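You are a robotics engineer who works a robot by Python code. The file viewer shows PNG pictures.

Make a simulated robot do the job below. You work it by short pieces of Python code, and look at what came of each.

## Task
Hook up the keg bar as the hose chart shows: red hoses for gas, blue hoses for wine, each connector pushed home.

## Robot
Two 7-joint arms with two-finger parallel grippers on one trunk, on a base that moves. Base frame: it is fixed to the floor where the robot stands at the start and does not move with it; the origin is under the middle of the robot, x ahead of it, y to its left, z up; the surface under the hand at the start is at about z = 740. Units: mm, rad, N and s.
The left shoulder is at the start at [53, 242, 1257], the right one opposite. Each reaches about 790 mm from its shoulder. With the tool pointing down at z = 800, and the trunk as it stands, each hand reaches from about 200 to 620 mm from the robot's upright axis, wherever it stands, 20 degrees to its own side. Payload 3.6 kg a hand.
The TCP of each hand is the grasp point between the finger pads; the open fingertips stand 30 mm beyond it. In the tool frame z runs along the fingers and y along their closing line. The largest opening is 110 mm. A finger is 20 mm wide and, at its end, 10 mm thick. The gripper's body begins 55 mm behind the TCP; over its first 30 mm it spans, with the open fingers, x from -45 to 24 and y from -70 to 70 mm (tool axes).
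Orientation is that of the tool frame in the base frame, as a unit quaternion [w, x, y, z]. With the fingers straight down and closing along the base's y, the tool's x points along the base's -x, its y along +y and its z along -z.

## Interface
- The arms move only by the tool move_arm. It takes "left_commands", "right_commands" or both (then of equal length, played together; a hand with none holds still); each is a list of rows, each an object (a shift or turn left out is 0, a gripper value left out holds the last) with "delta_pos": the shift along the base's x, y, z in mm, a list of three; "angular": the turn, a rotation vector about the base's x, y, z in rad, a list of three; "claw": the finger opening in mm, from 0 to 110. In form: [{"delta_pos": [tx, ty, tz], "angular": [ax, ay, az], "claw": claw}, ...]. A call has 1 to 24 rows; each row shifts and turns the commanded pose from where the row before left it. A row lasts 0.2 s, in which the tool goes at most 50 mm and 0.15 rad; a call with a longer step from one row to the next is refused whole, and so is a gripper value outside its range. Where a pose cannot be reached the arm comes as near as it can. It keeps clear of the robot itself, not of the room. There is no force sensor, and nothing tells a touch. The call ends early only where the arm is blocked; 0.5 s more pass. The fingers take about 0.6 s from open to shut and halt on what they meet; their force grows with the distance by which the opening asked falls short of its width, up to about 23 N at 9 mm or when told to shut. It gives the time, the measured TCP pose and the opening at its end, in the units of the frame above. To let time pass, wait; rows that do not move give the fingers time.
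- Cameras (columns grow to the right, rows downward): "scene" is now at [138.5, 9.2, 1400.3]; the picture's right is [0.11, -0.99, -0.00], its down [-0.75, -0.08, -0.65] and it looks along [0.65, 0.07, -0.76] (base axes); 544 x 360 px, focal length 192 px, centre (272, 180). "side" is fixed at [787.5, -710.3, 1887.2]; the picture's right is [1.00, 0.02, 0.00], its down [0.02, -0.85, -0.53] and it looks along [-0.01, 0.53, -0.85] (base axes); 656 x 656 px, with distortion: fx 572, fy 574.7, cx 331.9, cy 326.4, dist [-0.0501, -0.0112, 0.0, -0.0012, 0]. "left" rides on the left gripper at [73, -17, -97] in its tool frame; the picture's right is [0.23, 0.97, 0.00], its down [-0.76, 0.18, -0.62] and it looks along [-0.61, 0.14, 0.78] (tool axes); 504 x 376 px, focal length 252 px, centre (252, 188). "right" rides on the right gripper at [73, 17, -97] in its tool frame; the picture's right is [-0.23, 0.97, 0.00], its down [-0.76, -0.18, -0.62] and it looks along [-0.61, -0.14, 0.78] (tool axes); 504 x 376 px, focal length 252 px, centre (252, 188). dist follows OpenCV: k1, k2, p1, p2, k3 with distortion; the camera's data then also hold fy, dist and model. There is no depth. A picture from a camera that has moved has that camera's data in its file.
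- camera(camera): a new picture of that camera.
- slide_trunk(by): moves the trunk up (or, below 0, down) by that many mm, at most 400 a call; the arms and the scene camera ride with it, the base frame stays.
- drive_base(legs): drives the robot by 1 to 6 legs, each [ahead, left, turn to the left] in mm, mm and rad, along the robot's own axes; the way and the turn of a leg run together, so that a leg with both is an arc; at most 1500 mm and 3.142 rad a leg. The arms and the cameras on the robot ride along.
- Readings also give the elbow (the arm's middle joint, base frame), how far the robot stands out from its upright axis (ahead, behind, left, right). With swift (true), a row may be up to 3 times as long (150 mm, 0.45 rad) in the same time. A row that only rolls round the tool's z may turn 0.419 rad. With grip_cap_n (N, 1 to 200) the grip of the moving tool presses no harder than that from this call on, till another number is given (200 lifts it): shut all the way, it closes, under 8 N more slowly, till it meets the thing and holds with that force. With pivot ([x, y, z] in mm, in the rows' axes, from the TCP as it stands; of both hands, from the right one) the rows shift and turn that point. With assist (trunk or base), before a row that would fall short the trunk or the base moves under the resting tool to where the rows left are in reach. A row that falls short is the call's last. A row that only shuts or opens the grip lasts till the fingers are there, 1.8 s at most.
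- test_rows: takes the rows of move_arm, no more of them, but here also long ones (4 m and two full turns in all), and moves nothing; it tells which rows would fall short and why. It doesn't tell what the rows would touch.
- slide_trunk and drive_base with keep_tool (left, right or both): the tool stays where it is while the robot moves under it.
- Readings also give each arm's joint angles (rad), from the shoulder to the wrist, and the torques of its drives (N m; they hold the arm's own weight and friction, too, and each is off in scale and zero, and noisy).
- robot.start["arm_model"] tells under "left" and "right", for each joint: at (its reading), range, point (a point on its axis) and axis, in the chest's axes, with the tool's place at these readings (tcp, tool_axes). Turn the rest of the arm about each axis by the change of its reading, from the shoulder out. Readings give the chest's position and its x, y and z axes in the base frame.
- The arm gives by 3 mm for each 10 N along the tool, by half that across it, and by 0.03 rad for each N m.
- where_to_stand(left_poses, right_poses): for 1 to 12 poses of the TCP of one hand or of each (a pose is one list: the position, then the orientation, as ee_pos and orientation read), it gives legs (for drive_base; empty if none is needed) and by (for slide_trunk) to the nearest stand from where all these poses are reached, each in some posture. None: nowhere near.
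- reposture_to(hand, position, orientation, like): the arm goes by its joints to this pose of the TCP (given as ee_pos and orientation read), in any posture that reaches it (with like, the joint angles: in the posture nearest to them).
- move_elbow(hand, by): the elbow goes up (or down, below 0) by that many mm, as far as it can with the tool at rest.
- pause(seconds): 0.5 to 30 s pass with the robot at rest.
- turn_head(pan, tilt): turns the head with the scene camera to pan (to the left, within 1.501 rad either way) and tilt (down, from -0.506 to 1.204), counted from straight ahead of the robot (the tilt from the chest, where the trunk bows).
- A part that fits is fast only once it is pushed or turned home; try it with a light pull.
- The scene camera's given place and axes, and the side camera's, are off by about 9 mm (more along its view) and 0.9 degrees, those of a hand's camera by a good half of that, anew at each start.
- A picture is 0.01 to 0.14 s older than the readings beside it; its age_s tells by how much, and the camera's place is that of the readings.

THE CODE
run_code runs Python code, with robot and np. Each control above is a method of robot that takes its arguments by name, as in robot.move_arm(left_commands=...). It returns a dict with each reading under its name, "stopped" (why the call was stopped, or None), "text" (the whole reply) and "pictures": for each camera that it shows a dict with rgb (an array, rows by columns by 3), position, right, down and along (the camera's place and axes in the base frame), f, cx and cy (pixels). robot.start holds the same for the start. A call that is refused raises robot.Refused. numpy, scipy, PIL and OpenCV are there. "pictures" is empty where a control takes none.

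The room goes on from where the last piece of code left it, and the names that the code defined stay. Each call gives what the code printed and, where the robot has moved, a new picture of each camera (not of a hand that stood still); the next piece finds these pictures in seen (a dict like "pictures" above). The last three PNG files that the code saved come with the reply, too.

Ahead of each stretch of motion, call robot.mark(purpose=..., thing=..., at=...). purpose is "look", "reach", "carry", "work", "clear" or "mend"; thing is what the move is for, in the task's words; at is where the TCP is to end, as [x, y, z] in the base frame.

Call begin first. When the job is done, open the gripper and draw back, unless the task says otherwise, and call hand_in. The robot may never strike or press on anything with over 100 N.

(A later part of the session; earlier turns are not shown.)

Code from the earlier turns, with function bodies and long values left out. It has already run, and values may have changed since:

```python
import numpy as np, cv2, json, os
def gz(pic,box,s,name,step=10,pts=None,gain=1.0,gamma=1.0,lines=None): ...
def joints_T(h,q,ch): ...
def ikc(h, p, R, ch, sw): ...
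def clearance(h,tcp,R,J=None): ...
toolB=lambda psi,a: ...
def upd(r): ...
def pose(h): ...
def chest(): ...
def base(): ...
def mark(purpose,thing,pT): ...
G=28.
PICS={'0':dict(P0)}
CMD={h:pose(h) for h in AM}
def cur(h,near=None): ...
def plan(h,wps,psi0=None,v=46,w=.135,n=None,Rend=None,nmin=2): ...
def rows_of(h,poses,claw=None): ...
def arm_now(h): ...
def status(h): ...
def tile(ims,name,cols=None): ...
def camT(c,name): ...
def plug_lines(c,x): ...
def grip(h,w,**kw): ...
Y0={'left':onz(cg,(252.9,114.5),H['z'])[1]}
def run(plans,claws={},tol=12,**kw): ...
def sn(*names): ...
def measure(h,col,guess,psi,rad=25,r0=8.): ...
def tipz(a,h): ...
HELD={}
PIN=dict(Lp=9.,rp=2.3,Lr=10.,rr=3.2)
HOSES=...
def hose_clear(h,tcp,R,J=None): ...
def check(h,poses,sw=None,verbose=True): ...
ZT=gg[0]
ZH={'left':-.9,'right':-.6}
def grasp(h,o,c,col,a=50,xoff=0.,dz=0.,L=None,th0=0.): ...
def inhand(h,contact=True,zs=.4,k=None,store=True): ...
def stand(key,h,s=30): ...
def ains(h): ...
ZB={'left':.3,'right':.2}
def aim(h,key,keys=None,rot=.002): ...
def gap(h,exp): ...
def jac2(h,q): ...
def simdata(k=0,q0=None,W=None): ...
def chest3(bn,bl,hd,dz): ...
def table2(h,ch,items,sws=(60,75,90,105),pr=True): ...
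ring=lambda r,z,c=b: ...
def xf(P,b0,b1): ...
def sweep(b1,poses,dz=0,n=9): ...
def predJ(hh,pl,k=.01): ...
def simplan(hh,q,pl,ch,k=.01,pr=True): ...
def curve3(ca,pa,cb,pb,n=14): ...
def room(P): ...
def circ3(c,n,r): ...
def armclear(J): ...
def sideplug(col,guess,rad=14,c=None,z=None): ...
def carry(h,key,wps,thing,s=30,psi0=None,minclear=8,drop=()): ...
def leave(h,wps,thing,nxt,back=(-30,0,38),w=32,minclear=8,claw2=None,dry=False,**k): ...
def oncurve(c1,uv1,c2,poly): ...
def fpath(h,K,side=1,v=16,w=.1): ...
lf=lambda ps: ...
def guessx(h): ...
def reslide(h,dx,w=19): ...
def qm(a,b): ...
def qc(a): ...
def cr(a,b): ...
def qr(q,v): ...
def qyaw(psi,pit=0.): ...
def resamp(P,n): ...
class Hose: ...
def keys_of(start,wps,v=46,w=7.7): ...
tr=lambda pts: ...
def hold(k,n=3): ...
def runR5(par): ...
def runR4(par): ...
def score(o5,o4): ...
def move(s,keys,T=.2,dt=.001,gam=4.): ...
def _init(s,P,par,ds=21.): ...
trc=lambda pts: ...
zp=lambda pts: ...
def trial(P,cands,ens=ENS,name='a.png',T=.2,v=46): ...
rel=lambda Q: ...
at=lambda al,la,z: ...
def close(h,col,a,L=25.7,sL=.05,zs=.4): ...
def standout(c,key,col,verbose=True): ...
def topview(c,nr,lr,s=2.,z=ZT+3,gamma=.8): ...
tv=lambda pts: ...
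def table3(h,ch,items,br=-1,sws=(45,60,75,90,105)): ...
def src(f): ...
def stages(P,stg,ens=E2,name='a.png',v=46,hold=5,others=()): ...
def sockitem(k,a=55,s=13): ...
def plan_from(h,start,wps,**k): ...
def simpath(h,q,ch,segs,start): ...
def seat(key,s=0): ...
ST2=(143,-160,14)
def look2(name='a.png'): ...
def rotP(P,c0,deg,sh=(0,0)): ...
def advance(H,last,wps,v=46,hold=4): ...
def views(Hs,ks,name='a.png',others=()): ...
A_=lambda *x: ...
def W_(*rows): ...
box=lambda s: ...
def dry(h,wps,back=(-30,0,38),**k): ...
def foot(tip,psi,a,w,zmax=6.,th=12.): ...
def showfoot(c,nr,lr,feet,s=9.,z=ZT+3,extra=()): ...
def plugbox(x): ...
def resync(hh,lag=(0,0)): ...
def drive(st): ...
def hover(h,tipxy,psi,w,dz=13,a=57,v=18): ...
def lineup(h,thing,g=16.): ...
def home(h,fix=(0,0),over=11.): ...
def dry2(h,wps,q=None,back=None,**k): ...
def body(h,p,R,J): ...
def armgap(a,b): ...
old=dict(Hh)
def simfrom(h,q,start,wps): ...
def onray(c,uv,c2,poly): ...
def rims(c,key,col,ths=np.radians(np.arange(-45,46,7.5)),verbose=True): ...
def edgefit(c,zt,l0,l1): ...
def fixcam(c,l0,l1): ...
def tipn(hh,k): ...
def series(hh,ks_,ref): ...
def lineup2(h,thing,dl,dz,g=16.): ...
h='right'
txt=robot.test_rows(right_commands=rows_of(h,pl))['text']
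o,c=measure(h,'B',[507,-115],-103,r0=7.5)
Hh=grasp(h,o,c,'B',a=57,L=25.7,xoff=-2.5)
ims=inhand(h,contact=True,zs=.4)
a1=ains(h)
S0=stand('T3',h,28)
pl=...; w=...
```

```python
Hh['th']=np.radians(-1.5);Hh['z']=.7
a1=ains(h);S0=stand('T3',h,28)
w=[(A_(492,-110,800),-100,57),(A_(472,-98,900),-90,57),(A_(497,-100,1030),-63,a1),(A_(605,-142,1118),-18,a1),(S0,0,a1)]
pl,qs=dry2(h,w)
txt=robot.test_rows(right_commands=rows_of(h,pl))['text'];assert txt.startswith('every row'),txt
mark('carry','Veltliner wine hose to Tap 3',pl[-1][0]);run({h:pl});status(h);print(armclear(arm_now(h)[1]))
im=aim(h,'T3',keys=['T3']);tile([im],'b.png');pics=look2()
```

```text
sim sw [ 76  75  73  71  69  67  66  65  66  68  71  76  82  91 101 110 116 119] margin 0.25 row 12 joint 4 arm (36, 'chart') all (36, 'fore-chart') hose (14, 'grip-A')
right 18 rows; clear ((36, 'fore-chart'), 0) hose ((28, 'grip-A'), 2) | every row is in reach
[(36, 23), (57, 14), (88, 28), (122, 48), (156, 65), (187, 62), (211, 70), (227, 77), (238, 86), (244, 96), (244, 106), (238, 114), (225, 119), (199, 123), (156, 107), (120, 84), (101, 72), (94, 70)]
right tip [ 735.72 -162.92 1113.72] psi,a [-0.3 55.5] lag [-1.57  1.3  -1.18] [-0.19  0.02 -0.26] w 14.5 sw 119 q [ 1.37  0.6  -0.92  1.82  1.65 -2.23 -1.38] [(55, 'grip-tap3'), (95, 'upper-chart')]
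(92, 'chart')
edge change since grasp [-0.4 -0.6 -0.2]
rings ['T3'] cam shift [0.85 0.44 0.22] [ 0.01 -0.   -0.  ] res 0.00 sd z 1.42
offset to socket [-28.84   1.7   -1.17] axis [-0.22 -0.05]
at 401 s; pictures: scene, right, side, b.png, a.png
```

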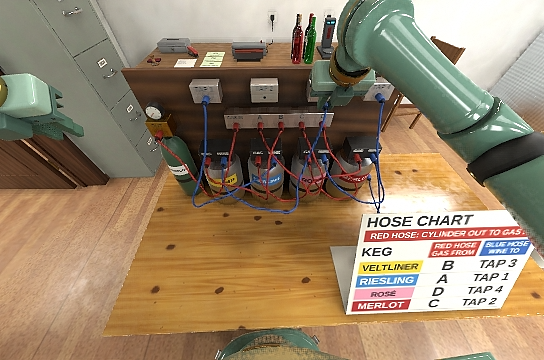

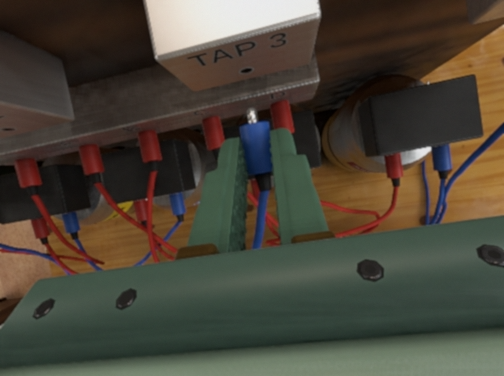

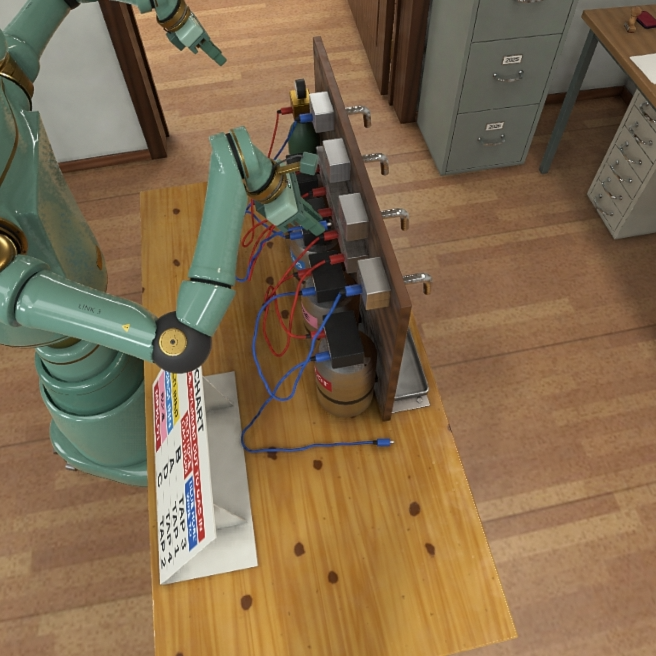

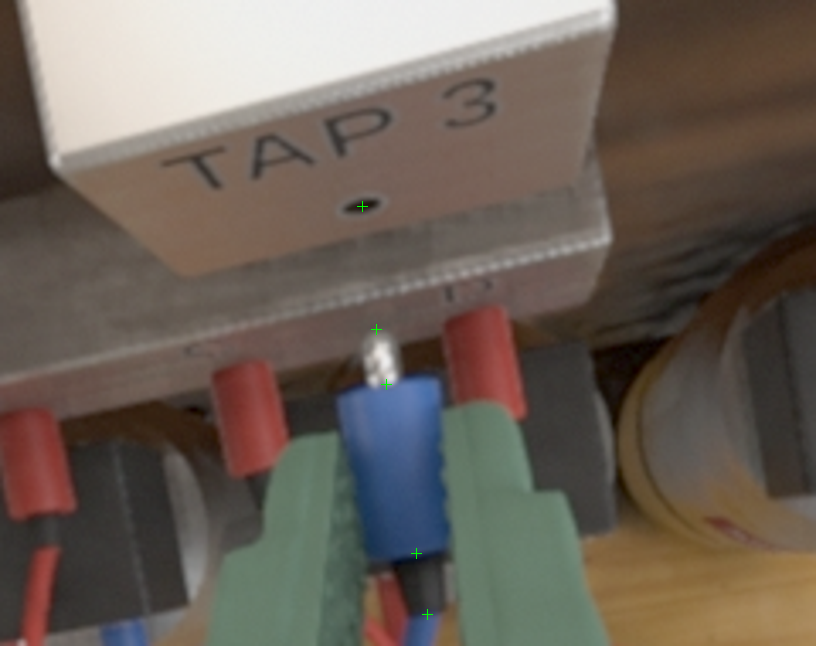

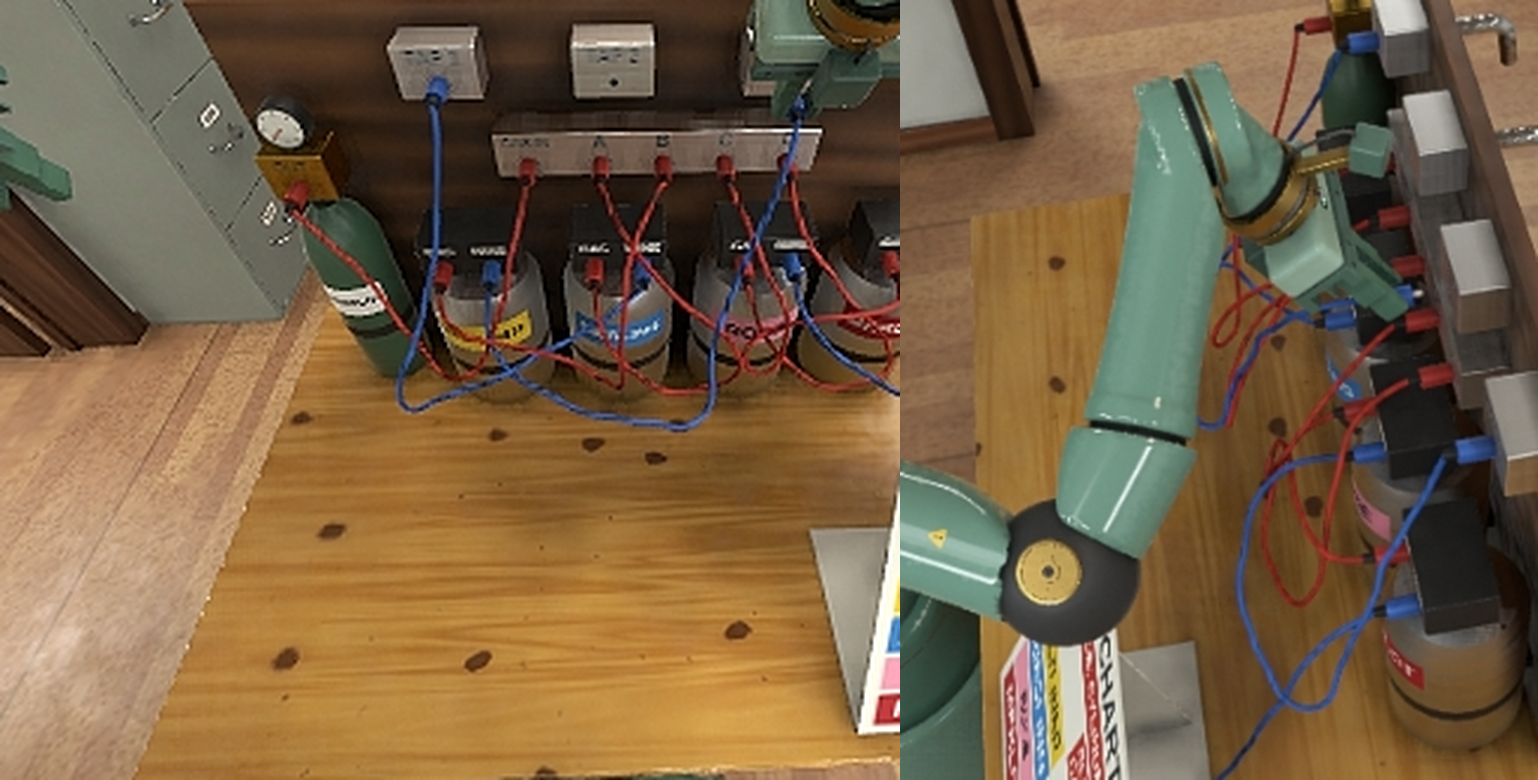

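```python
gg,q=lineup2(h,'Veltliner wine hose into Tap 3',-1.3,.6);print(Hh['now'])
if abs(Hh['now'][1])<1.3 and abs(Hh['now'][2])<1.5 and q>.7: home(h,fix=(-.6*Hh['now'][1],-.6*Hh['now'][2]))
```

```text
front-socket [-15.73   0.09   0.21] match 0.96 force [ 0.6 -0.2 -0.8] lag [ 0.1  2.5 -1.3] slip [ 0.3 -0.1  0. ]
by readings [-14.35   1.55  -0.67]
[-15.73   0.09  -0.67]
front-socket [-2.14  0.08  1.13] match 0.90 force [10.4  0.5 -0.4] lag [-3.   2.2  0.6] slip [ 0.3 -0.1 -0. ]
front-socket [1.31 0.15 1.13] match 0.85 force [26.4  1.6  2.9] lag [-9.6  0.8  0. ] slip [-1.6 -1.6 -1.4]
front-socket [1.19 0.15 1.11] match 0.87 force [-3.9 -0.3 -0.8] lag [ 1.4  0.8 -0.1] slip [-1.5 -1.6 -1.5]
right tip [ 767.24 -164.7  1115.82] psi,a [-0.1 55.5] lag [ 1.37  0.8  -0.08] [-0.11  0.01 -0.11] w 14.7 sw 122 q [ 1.36  0.55 -0.87  1.69  1.57 -2.19 -1.51] [(17, 'grip-plugT3'), (93, 'upper-chart')]
T3 [26.21 35.83]
at 404 s; pictures: scene, right, side, a.png
```

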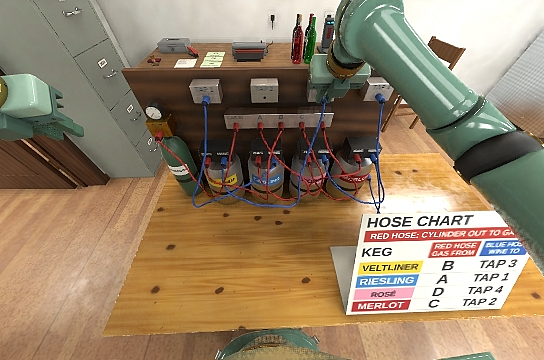

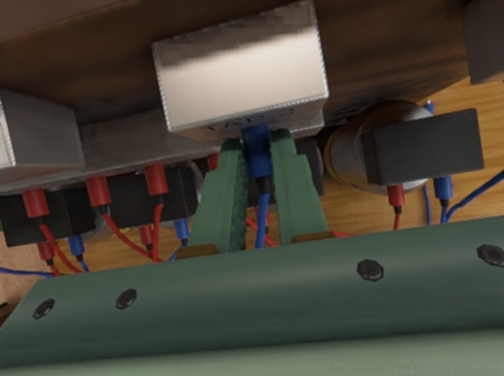

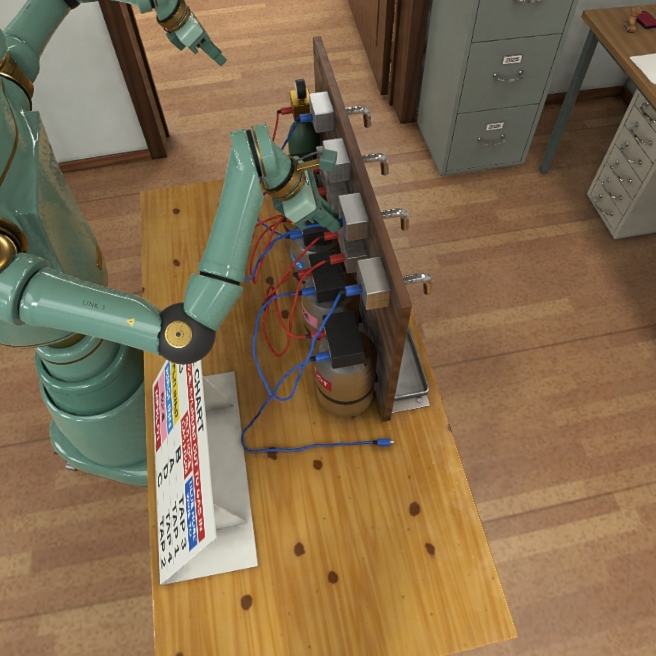

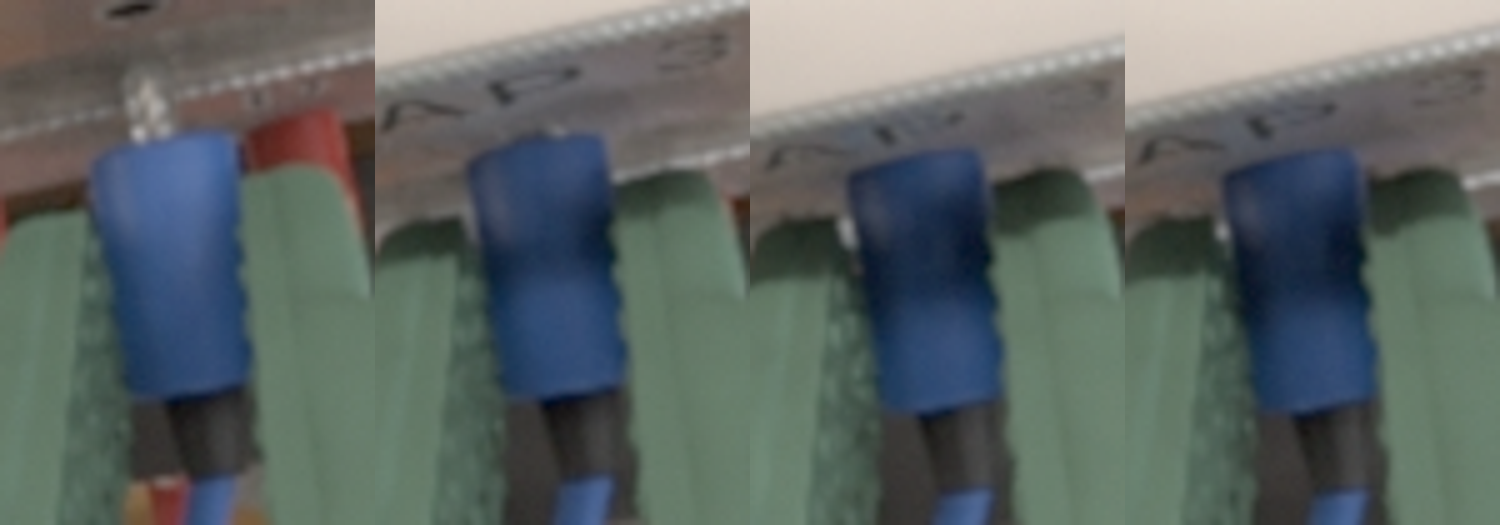

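```python
print(ST2,base())
p=sn('scene','side');cs=camT(p['scene'],'scene');cd=camT(p['side'],'side')
topview(cd,(500,880),(-560,-300),2.5,z=ZT+7).save('c.png')
gz(cd,(225,230,425,470),4.2,'b.png',step=10,gamma=.7);gz(cs,(190,90,420,240),5,'a.png',step=10,gamma=.8);
```

```text
(143, -160, 14) [135.11  -6.15   4.4 ]
at 404 s; pictures: c.png, b.png, a.png
```

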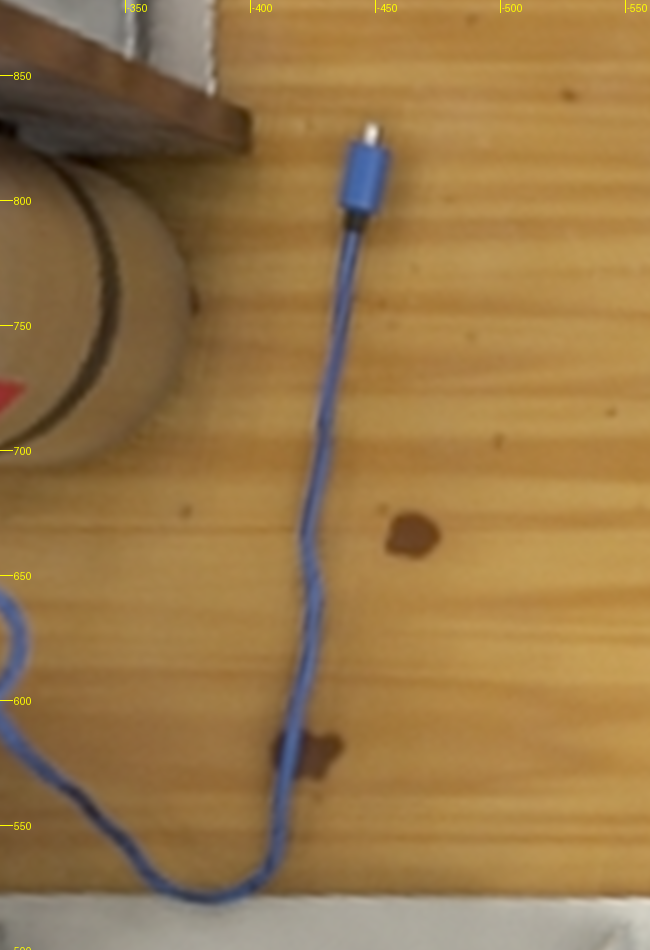

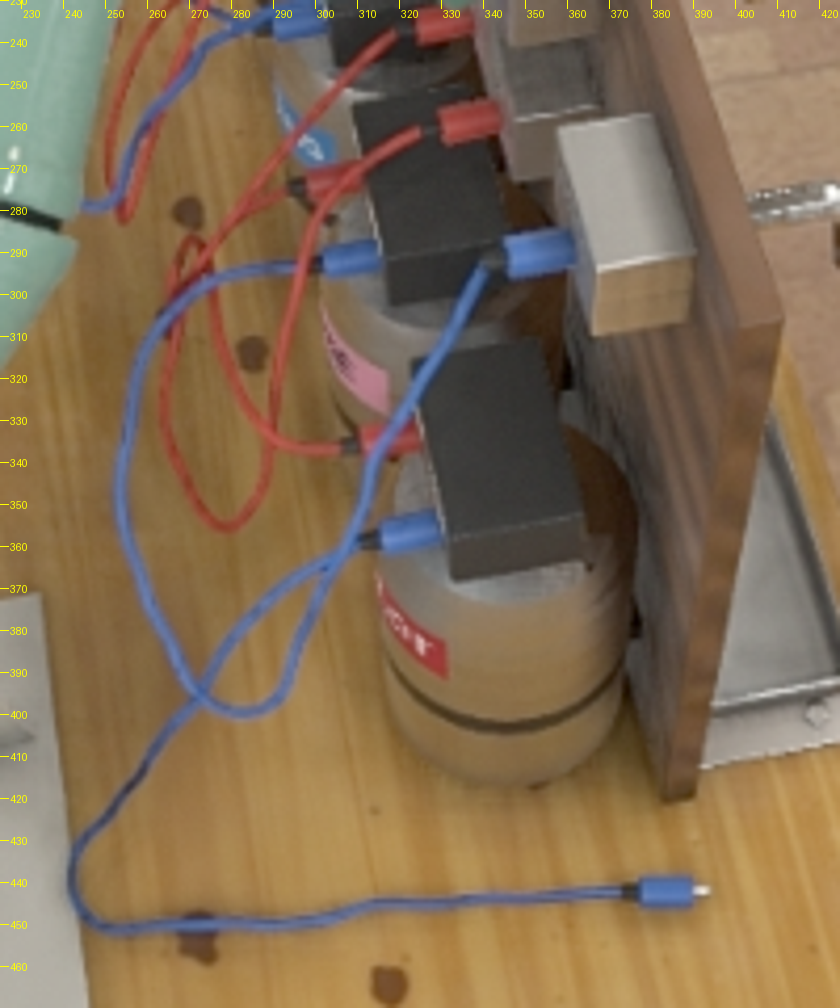

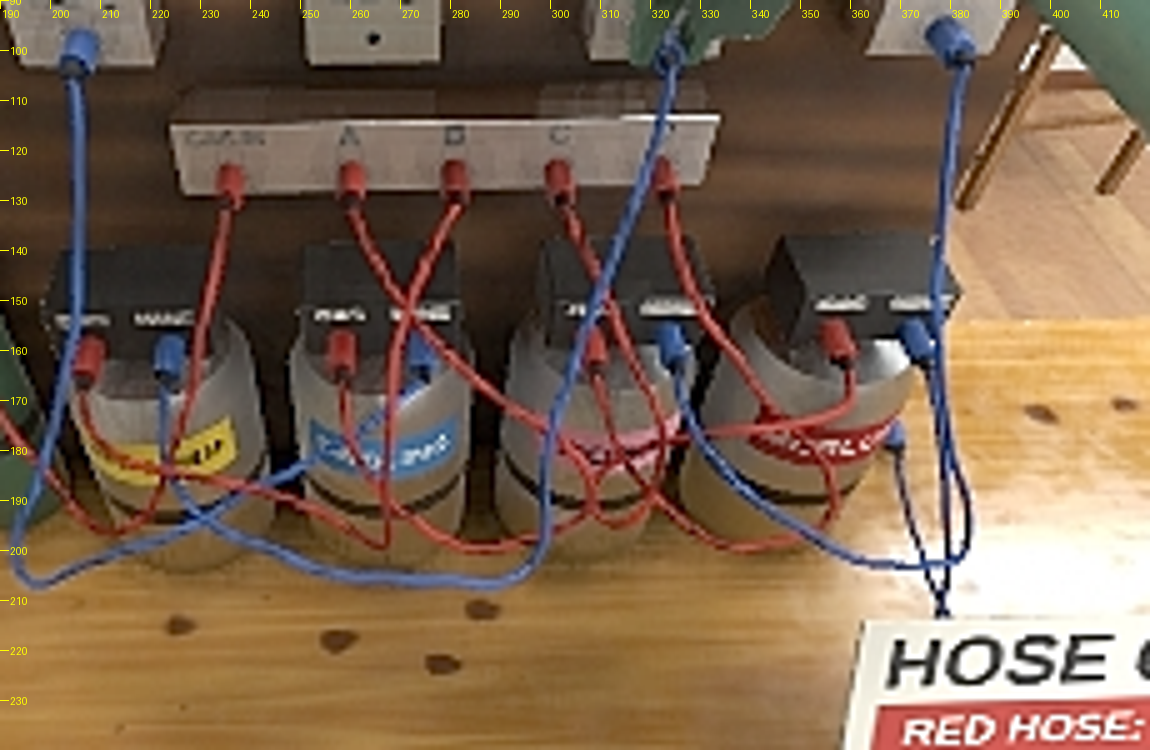

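```python
HOSES['B3']=np.array([[684,112,958],[640,112,940],[605,95,905],[585,40,890],[570,-30,895],[560,-80,925],[585,-100,985],[640,-125,1030],[700,-150,1075],[744,-164,1116]],float)
HOSES['B4']=np.array([[684,-338,958],[650,-338,935],[615,-345,895],[580,-355,850],[545,-365,800],[522,-385,760],[540,-412,745]],float)
h='right';ch2=chest3(*ST2,-30)
table3(h,ch2,[('t%d'%ps,(808,-446,750),ps,57) for ps in(0,8,15)]+[sockitem('T2',56)],sws=(30,45,60,75,90,105))
for ps in (-5,0,5,10,15,20):
    R=toolB(ps,57);tcp=A_(806,-446,750)-G*R[:,2];o_=[x for x in ikc(h,tcp,R,ch2,50) if x[0][5]<0];o_=max(o_,key=lambda x:x[1]);J=joints_T(h,o_[0],ch2)
    print(ps,'m %.2f'%o_[1],hose_clear(h,tcp,R,J)[:2],clearance(h,tcp,R,J)[:4])
```

```text
t0    d523  |                   | m 0.20   34 keg4  | m 0.55   35 keg4  | m 0.95   29 chart | m 0.98   -2 chart | m 0.82  -31 chart
t8    d527  |                   | m 0.22   49 keg4  | m 0.58   49 keg4  | m 0.86   27 chart | m 0.70   -3 chart | m 0.55  -32 chart
t15   d531  |                   | m 0.24   61 keg4  | m 0.60   51 chart | m 0.54   25 chart | m 0.41   -4 chart | m 0.29  -32 chart
T2    d535  | m 0.18  145 tap2  | m 0.33  145 tap2  | m 0.39  145 tap2  | m 0.43  145 tap2  | m 0.44  145 tap2  | m 0.41  145 tap2 
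-5 m 0.30 [(43, 'wrist-P3'), (46, 'fore-P3')] [(6, 'grip-keg4'), (25, 'wrist-keg4'), (33, 'fore-keg4'), (56, 'cam-panel')]
0 m 0.31 [(52, 'wrist-P3'), (55, 'fore-P3')] [(11, 'grip-keg4'), (32, 'wrist-keg4'), (42, 'fore-keg4'), (55, 'cam-panel')]
5 m 0.32 [(62, 'wrist-P3'), (64, 'fore-P3')] [(15, 'grip-keg4'), (40, 'wrist-keg4'), (51, 'fore-keg4'), (53, 'cam-panel')]
10 m 0.33 [(72, 'wrist-P3'), (74, 'fore-P3')] [(18, 'grip-keg4'), (47, 'wrist-keg4'), (51, 'cam-panel'), (60, 'fore-keg4')]
15 m 0.35 [(82, 'wrist-P3'), (84, 'fore-P3')] [(21, 'grip-keg4'), (50, 'cam-panel'), (54, 'wrist-keg4'), (65, 'fore-chart')]
20 m 0.36 [(91, 'wrist-P3'), (95, 'fore-P3')] [(24, 'grip-keg4'), (48, 'cam-panel'), (61, 'wrist-keg4'), (64, 'fore-chart')]
at 404 s; pictures: none, as the robot has not moved
```

```python
qR=arm_now(h)[0];ch=chest();b0=base();st=cur(h,0)
def trial(trav,reach,car=None,sw=None):
    w=[(st[0]+[-30,0,38],st[1],st[2])]+W_(*trav)
    pl=plan_from(h,st,w);qs,Js=simplan(h,qR,pl,ch)
    q=qs[-1]
    if sw:
        q=max([x for x in ikc(h,*pl[-1],ch,sw) if x[0][5]<0],key=lambda x:x[1])[0];print('   elbow up',(joints_T(h,q,ch)[3]-Js[-1][3]).round())
    p2,Rz=xf(A_(*trav[-1][:3]),b0,ST2);s2=(p2,trav[-1][3]+ST2[2]-b0[2],trav[-1][4]);print('   after drive',p2.round(),s2[1])
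    pl=plan_from(h,s2,W_(*reach));qs,Js=simplan(h,q,pl,ch2);print('   ',[armclear(J)[0] for J in Js],[clearance(h,p_,R_)[0][0] for p_,R_ in pl])
    if car:
        pl=plan_from(h,W_(reach[-1])[0],W_(*car));qs,Js=simplan(h,qs[-1],pl,ch2);print('   ',[armclear(J)[0] for J in Js],[hose_clear(h,p_,R_,J)[0][0] for (p_,R_),J in zip(pl,Js)])
reach=[(725,-440,1110,8,57),(775,-480,950,10,57),(806,-452,797,8,57),(806,-446,750,8,57)]
car=[(798,-455,800,10,57),(740,-480,950,10,57),(660,-380,1110,6,57),(640,-200,1150,2,56),(680,-50,1138,0,56),(735,-14,1116,0,56),(765,-14,1116,0,56)]
trial([(660,-260,1170,-5,57)],reach,car)
trial([(660,-260,1170,-5,57)],reach,car,sw=85)
```

```text
sim sw [122 119 116 114 113 113] margin 0.42 row 5 joint 4 arm (99, 'chart') all (35, 'grip-plugT3') hose (34, 'grip-B3')
   after drive [ 703. -323. 1170.] 4.595829199473071
sim sw [114 114 113 109 104 102 101 102 104 107 109 110 110] margin 0.41 row 1 joint 4 arm (-43, 'chart') all (-43, 'fore-chart') hose (65, 'grip-P3')
    [137, 127, 125, 132, 133, 124, 101, 72, 41, 12, -15, -34, -43] [93, 84, 85, 91, 92, 89, 84, 69, 56, 34, 24, 19, 17]
sim sw [109 106 103  99  95  91  91  94 102 110 113 112 108 103 100 100 102 107 116 121 122] margin 0.16 row 10 joint 4 arm (-33, 'chart') all (-33, 'fore-chart') hose (71, 'grip-A')
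    [-33, -10, 14, 46, 79, 114, 144, 164, 150, 117, 107, 123, 150, 167, 175, 164, 146, 138, 136, 130, 135] [75, 73, 74, 82, 93, 105, 107, 96, 86, 82, 83, 90, 98, 99, 92, 84, 82, 93, 83, 71, 74]
sim sw [122 119 116 114 113 113] margin 0.42 row 5 joint 4 arm (99, 'chart') all (35, 'grip-plugT3') hose (34, 'grip-B3')
   elbow up [-42. -17. 108.]
   after drive [ 703. -323. 1170.] 4.595829199473071
sim sw [88 91 93 93 90 86 81 76 72 69 66 64 63] margin 0.41 row 1 joint 4 arm (47, 'chart') all (17, 'grip-keg4') hose (65, 'grip-P3')
    [221, 214, 204, 190, 170, 155, 145, 126, 108, 79, 60, 53, 47] [93, 84, 85, 91, 92, 89, 84, 69, 56, 34, 24, 19, 17]
sim sw [64 65 69 72 77 81 86 90 93 94 93 91 87 83 80 78 78 79 83 86 88] margin 0.16 row 10 joint 4 arm (55, 'chart') all (21, 'grip-keg4') hose (71, 'grip-A')
    [55, 68, 82, 95, 111, 130, 153, 174, 191, 191, 197, 209, 217, 223, 226, 226, 217, 202, 185, 160, 146] [75, 73, 74, 82, 93, 105, 107, 96, 86, 82, 83, 90, 98, 99, 92, 84, 82, 93, 83, 71, 74]
at 404 s; pictures: none, as the robot has not moved
```

```python
Hh=HELD[h]
P,psi,a=cur(h,0);pl=plan(h,[(P+[-30,0,38],psi,a)]+W_((660,-255,1172,-5,57)),psi0=psi);cl,ok=check(h,pl);assert ok and cl>15
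mark('clear','blue hose at Tap 3',pl[-1][0]);grip(h,24)
g,q,F=gap(h,0);standout(Hh['cnow'],'T3','B');rims(Hh['cnow'],'T3','B')
gz(Hh['cnow'],(170,70,350,200),6,'b.png',step=0,gamma=.7)
run({h:pl},{h:[None]*3+[32.]*(len(pl)-3)});status(h)
sweep(ST2,{hh:(*pose(hh),arm_now(hh)[1]) for hh in('left','right')})
```

```text
right 6 rows; clear ((34, 'grip-plugT3'), 0) hose ((60, 'grip-B3'), 2) | every row is in reach
front-socket [0.32 0.14 0.61] match 0.86 force [ 0.1 -0.1 -0.5] lag [ 0.1  2.  -0.4] slip [-0.5 -0.7 -0.7]
T3 [26.27 35.87]
T3 rear 26.30±0.05 front 0.18±0.25  mid 13.24 L 26.13
right tip [ 659.87 -255.02 1170.47] psi,a [-4.8 57.2] lag [-0.07 -0.08 -1.48] [0.02 0.16 0.2 ] w 32.1 sw 112 q [ 1.54  0.96 -0.93  2.09  2.07 -2.35 -1.17] [(127, 'grip-plugT4'), (158, 'upper-chart')]
[135.  -6.   4.]  | [ 612.  358. 1135.] (153, 'grip-reg') (148, 'grip-IN') | [ 660. -255. 1170.] (127, 'grip-plugT4') (103, 'grip-P3')
[134. -25.   6.]  | [ 604.  349. 1135.] (160, 'grip-reg') (149, 'grip-IN') | [ 665. -263. 1170.] (122, 'grip-plugT4') (98, 'grip-P3')
[134. -45.   7.]  | [ 596.  339. 1135.] (166, 'grip-reg') (152, 'grip-IN') | [ 670. -271. 1170.] (118, 'grip-plugT4') (93, 'grip-P3')
[135. -64.   8.]  | [ 588.  330. 1135.] (173, 'grip-reg') (155, 'grip-IN') | [ 675. -279. 1170.] (114, 'grip-plugT4') (88, 'grip-P3')
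[136. -83.   9.]  | [ 580.  320. 1135.] (180, 'grip-reg') (159, 'grip-IN') | [ 680. -287. 1170.] (110, 'grip-plugT4') (84, 'grip-P3')
[ 137. -102.   10.]  | [ 573.  310. 1135.] (186, 'grip-reg') (163, 'grip-IN') | [ 685. -294. 1170.] (107, 'grip-plugT4') (81, 'grip-P3')
[ 138. -122.   12.]  | [ 566.  300. 1135.] (192, 'grip-reg') (168, 'grip-IN') | [ 691. -302. 1170.] (103, 'grip-plugT4') (78, 'grip-P3')
[ 141. -141.   13.]  | [ 559.  290. 1135.] (198, 'grip-reg') (174, 'grip-IN') | [ 697. -309. 1170.] (100, 'grip-plugT4') (75, 'grip-P3')
[ 143. -160.   14.]  | [ 552.  279. 1135.] (205, 'grip-reg') (180, 'grip-IN') | [ 703. -317. 1170.] (97, 'grip-plugT4') (72, 'grip-P3')
at 407 s; pictures: scene, right, side, b.png
```

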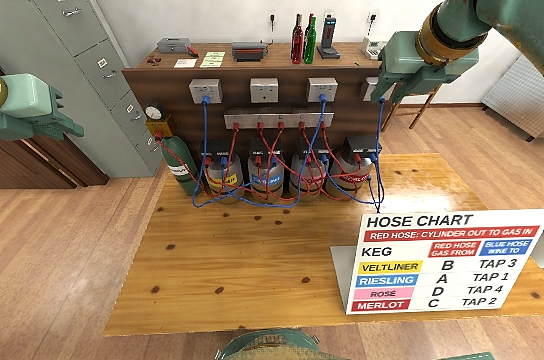

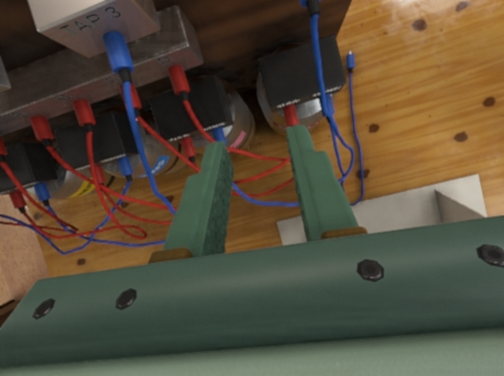

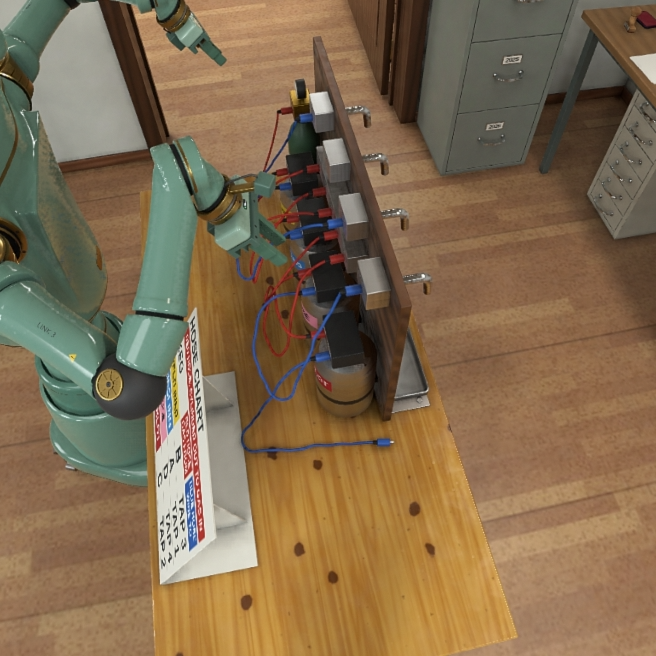

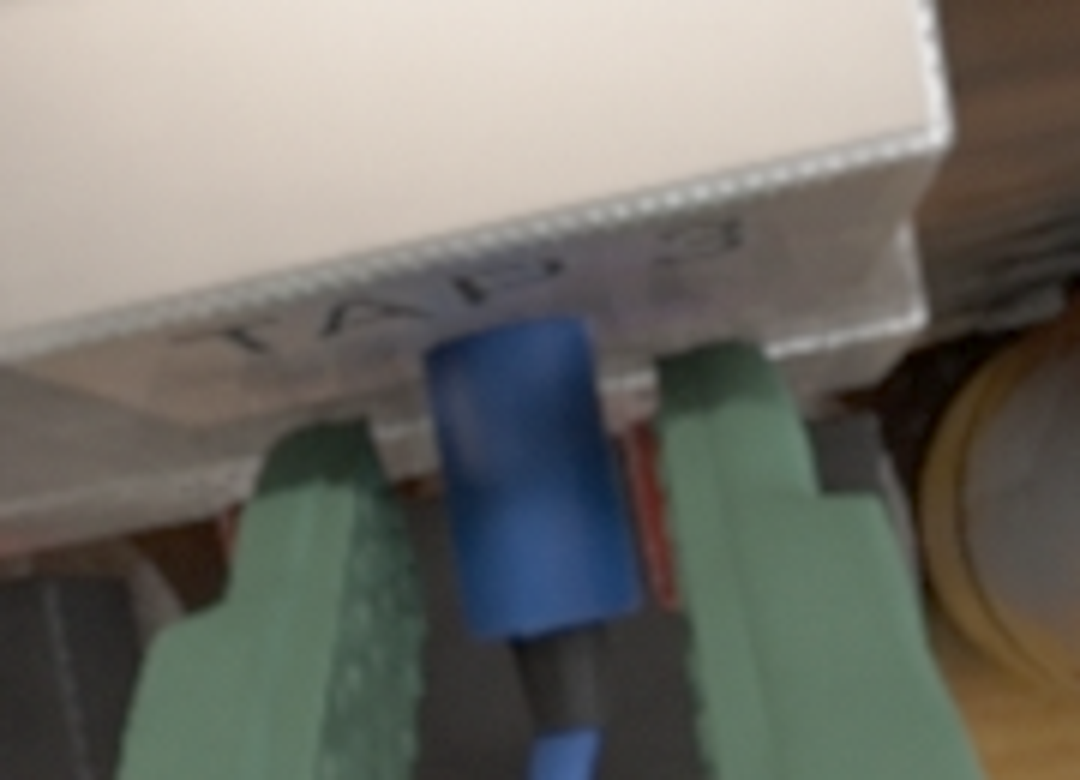

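```python
mark('reach','free end of Merlot wine hose',A_(806,-446,750)-G*toolB(8,57)[:,2])
drive(ST2)
r=upd(robot.move_elbow(hand='right',by=130));print(r.get('stopped'));CMD['right']=pose('right');status('right')
w=W_((725,-440,1110,8,57),(775,-480,950,10,57),(806,-455,797,8,57))
pl,qs=dry2(h,w)
simpath(h,qs[-1],chest(),[('down',W_((806,-446,750,8,57)))],w[-1]);print([clearance(h,p_,R_)[0] for p_,R_ in pl])
```

```text
[ 144.76 -165.82   13.92]
left tip [ 551.16  277.4  1135.22] psi,a [24.5 57. ] lag [0. 0. 0.] [0. 0. 0.] w 23.8 sw 95 q [ 1.9   1.2  -1.49  2.12  1.84 -1.81 -1.48] [(206, 'grip-reg'), (251, 'cam-reg')]
right tip [ 702.24 -318.32 1170.89] psi,a [ 4.6 57.1] lag [0. 0. 0.] [0. 0. 0.] w 32.1 sw 112 q [ 1.54  0.95 -0.93  2.09  2.07 -2.35 -1.17] [(98, 'grip-plugT4'), (153, 'upper-chart')]
None
right tip [ 700.73 -316.77 1170.09] psi,a [ 4.6 57.1] lag [0. 0. 0.] [0. 0. 0.] w 32.1 sw 79 q [ 2.42  1.01 -2.    2.09  1.94 -1.62 -1.44] [(98, 'grip-plugT4'), (176, 'cam-tap4')]
sim sw [82 86 90 91 88 84 79 74 68 64 61 60] margin 0.40 row 1 joint 4 arm (62, 'keg4') all (26, 'grip-keg4') hose (65, 'grip-P3')
right 12 rows; clear ((26, 'grip-keg4'), 11) hose ((78, 'grip-P3'), 2) | every row is in reach
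[(222, 69), (215, 65), (206, 78), (192, 100), (172, 107), (156, 106), (146, 108), (132, 101), (114, 94), (88, 84), (70, 78), (62, 79)]
  down  rows  3 margin  0.50 (row 0 j3) sw  59 arm (50, 'keg4') hose (68, 'wrist-P3')
[(94, 'grip-plugT4'), (85, 'grip-plugT4'), (85, 'grip-plugT4'), (90, 'grip-tap4'), (92, 'grip-tap4'), (89, 'cam-panel'), (85, 'grip-panel'), (70, 'grip-keg4'), (61, 'grip-keg4'), (41, 'grip-keg4'), (32, 'grip-keg4'), (26, 'grip-keg4')]
at 411 s; pictures: scene, right, left, side
```

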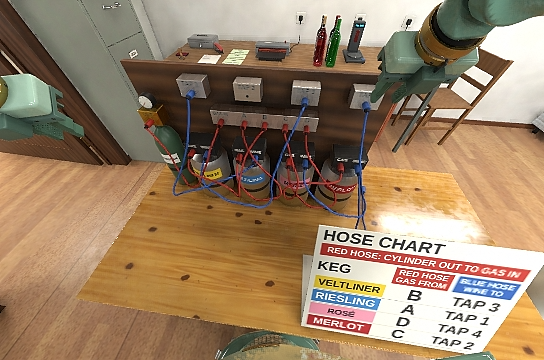

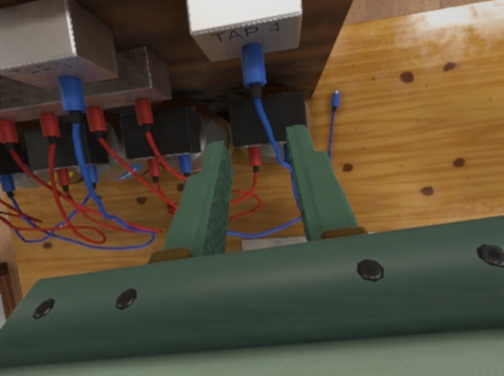

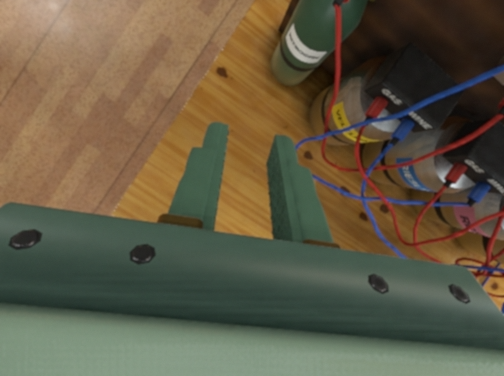

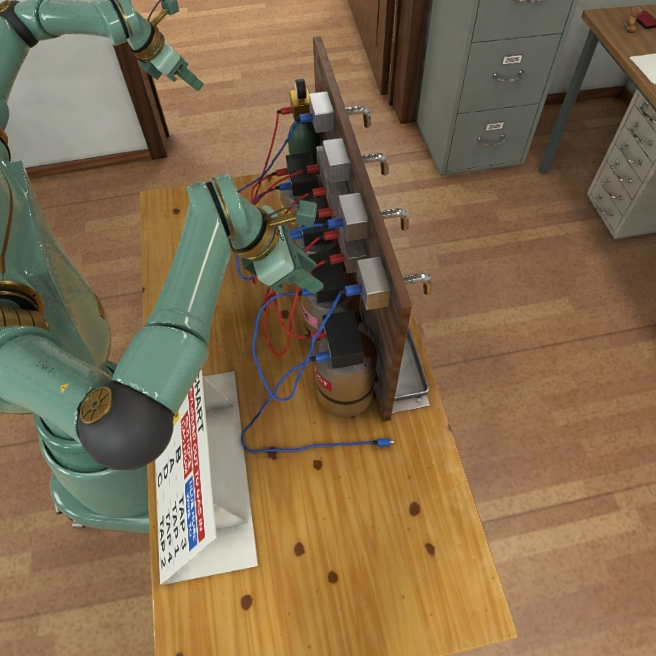

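```python
txt=robot.test_rows(right_commands=rows_of(h,pl))['text'];assert txt.startswith('every row'),txt
run({h:pl[:8]},{h:34.});sw=arm_now(h)[2];print(sw,armclear(arm_now(h)[1]));assert sw<86
run({h:pl[8:]});status(h);print(armclear(arm_now(h)[1]))
o,c=measure(h,'B',[808,-446],-8,r0=7.5)
gz(c,(170,70,340,230),5,'b.png',step=0,gamma=.8,lines=plug_lines(c,o['x']));
```

```text
72.85873344020975 (136, 'chart')
right tip [ 805.76 -455.59  797.52] psi,a [ 8.1 57. ] lag [-0.25 -0.53  0.52] [-0.23 -0.03  0.13] w 33.8 sw 60 q [ 1.46  0.99 -2.09  1.36  1.02 -0.49 -1.94] [(26, 'grip-keg4'), (53, 'wrist-keg4')]
(62, 'keg4')
found P [ 808.4  -446.88  749.57] psi -10.7 pit 0.0 r 7.87 L 26.63 n [13, 13, 11, 11] rms 0.36
at 414 s; pictures: scene, right, side, b.png
```

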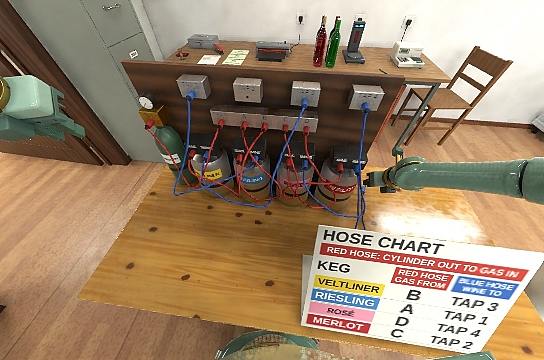

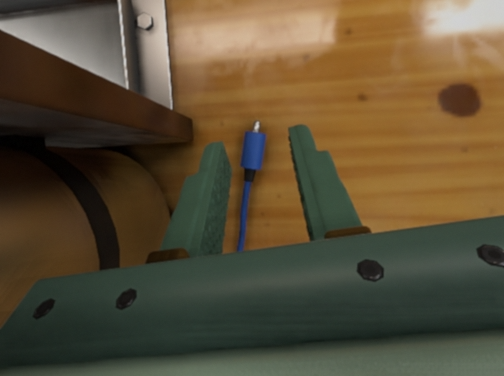

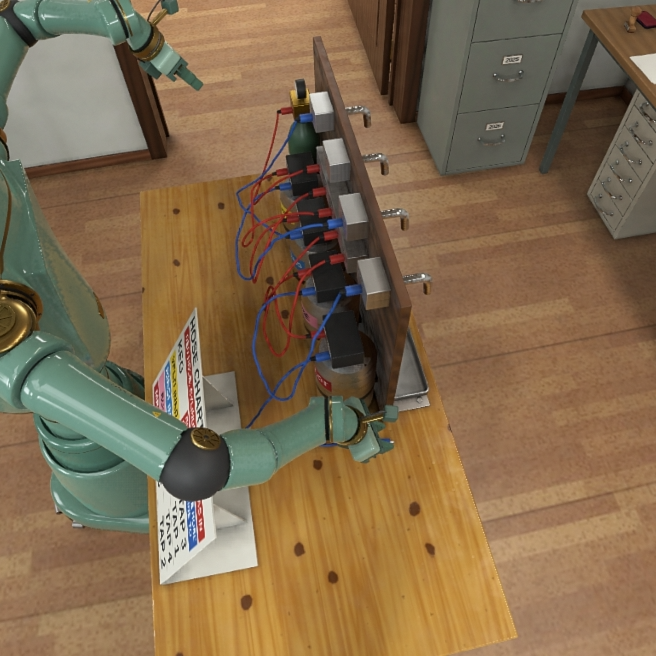

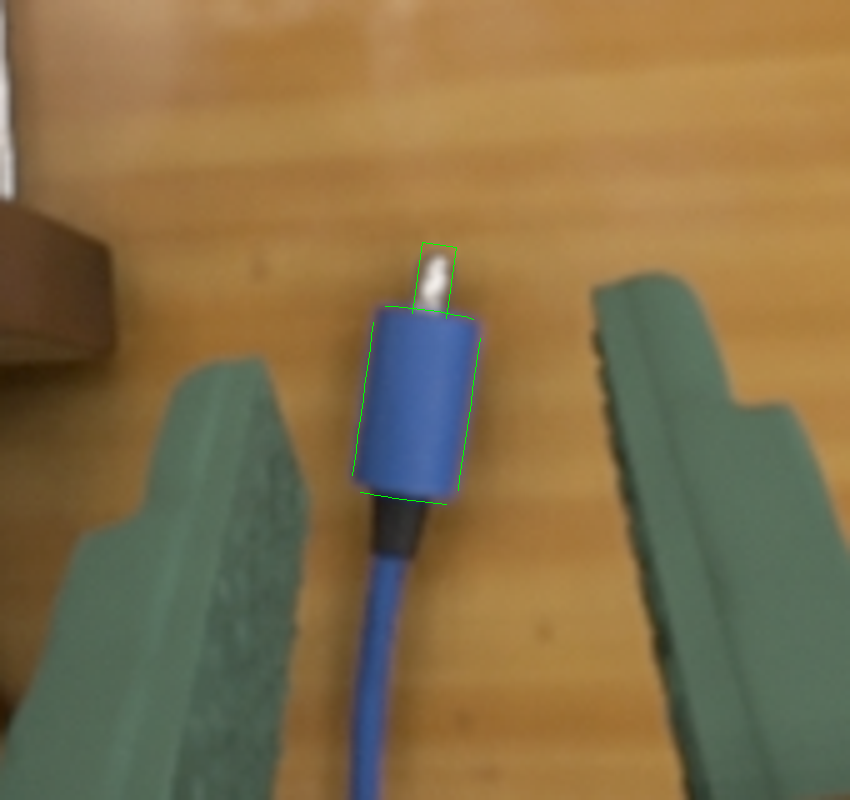

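```python
o['x'][3]=np.radians(4.)
Hh=grasp(h,o,c,'B',a=57,L=25.7,xoff=-2.5);print(armclear(arm_now(h)[1]))
guessx(h);ims=inhand(h,contact=True,zs=.4);print(Hh)
tile(ims,'a.png')
```

```text
right tip [ 807.21 -447.67  750.27] psi,a [ 4.  57.2] lag [ 0.81 -1.15  1.35] [-0.21  0.17  0.02] w 14.3 sw 59 q [ 1.31  0.88 -2.03  1.22  0.89 -0.48 -1.77] [(16, 'grip-keg4'), (39, 'wrist-keg4')]
(43, 'keg4')
tilt fit x 3.96 z 0.11 pitch -3.1 L 25.66  pin z -0.92 res [ 0.9  0.9 -0.1 -1.8 -1.7 -0.7 -0.2]
{'col': 'B', 'r': 7.325, 'L': np.float64(25.664227963961746), 'a': 57, 'x': np.float64(3.957753810137955), 'th': np.float64(-0.05447358076767455), 'sL': 0.05, 'z': np.float64(0.10862385230140115), 'pic': '230', 'z0': np.float64(0.06123349706215375)}
at 417 s; pictures: scene, right, side, a.png
```

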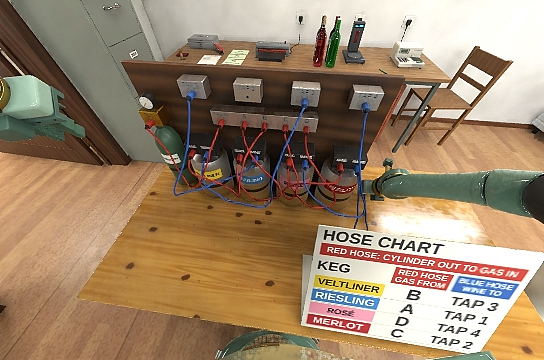

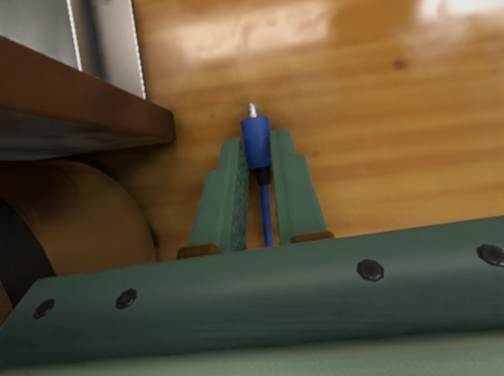

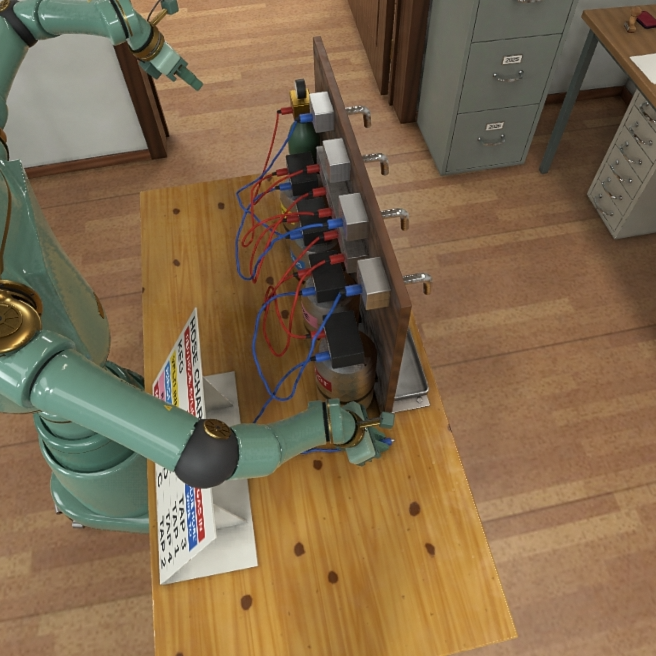

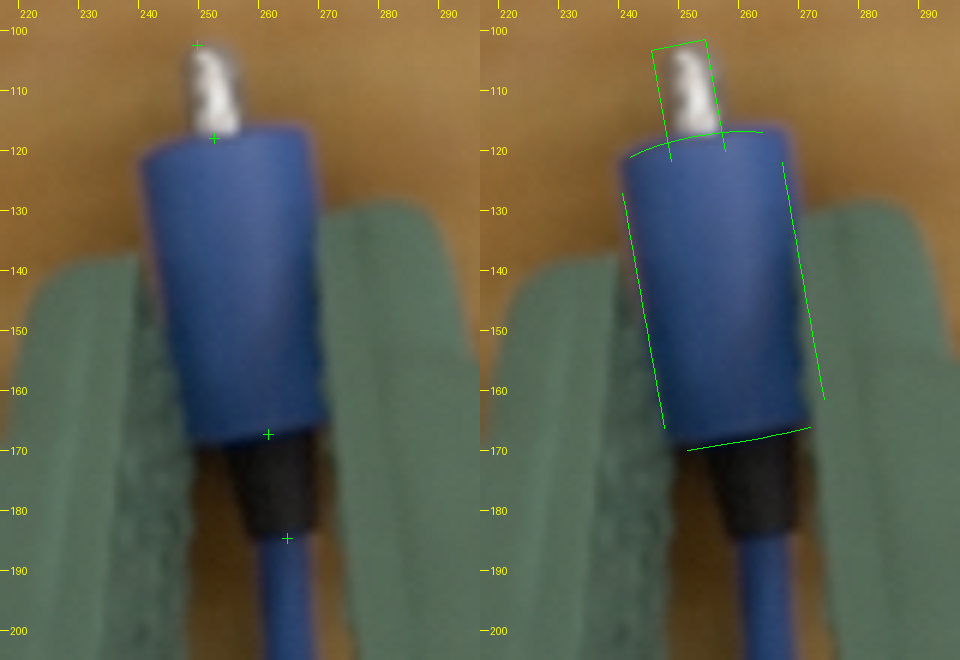

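```python
print(Y0,PIN)
ims=[]
for k in (old['pic'],'220','230'):
    ims.append(gz(PICS[k]['right'],(225,95,295,205),7,None,gamma=.7))
tile(ims,'a.png')
```

```text
{'left': np.float64(0.4391789051791992), 'right': 0.0} {'Lp': np.float64(10.13789186642189), 'rp': 2.3, 'Lr': np.float64(9.557664321268007), 'rr': 3.2}
at 417 s; pictures: a.png
```

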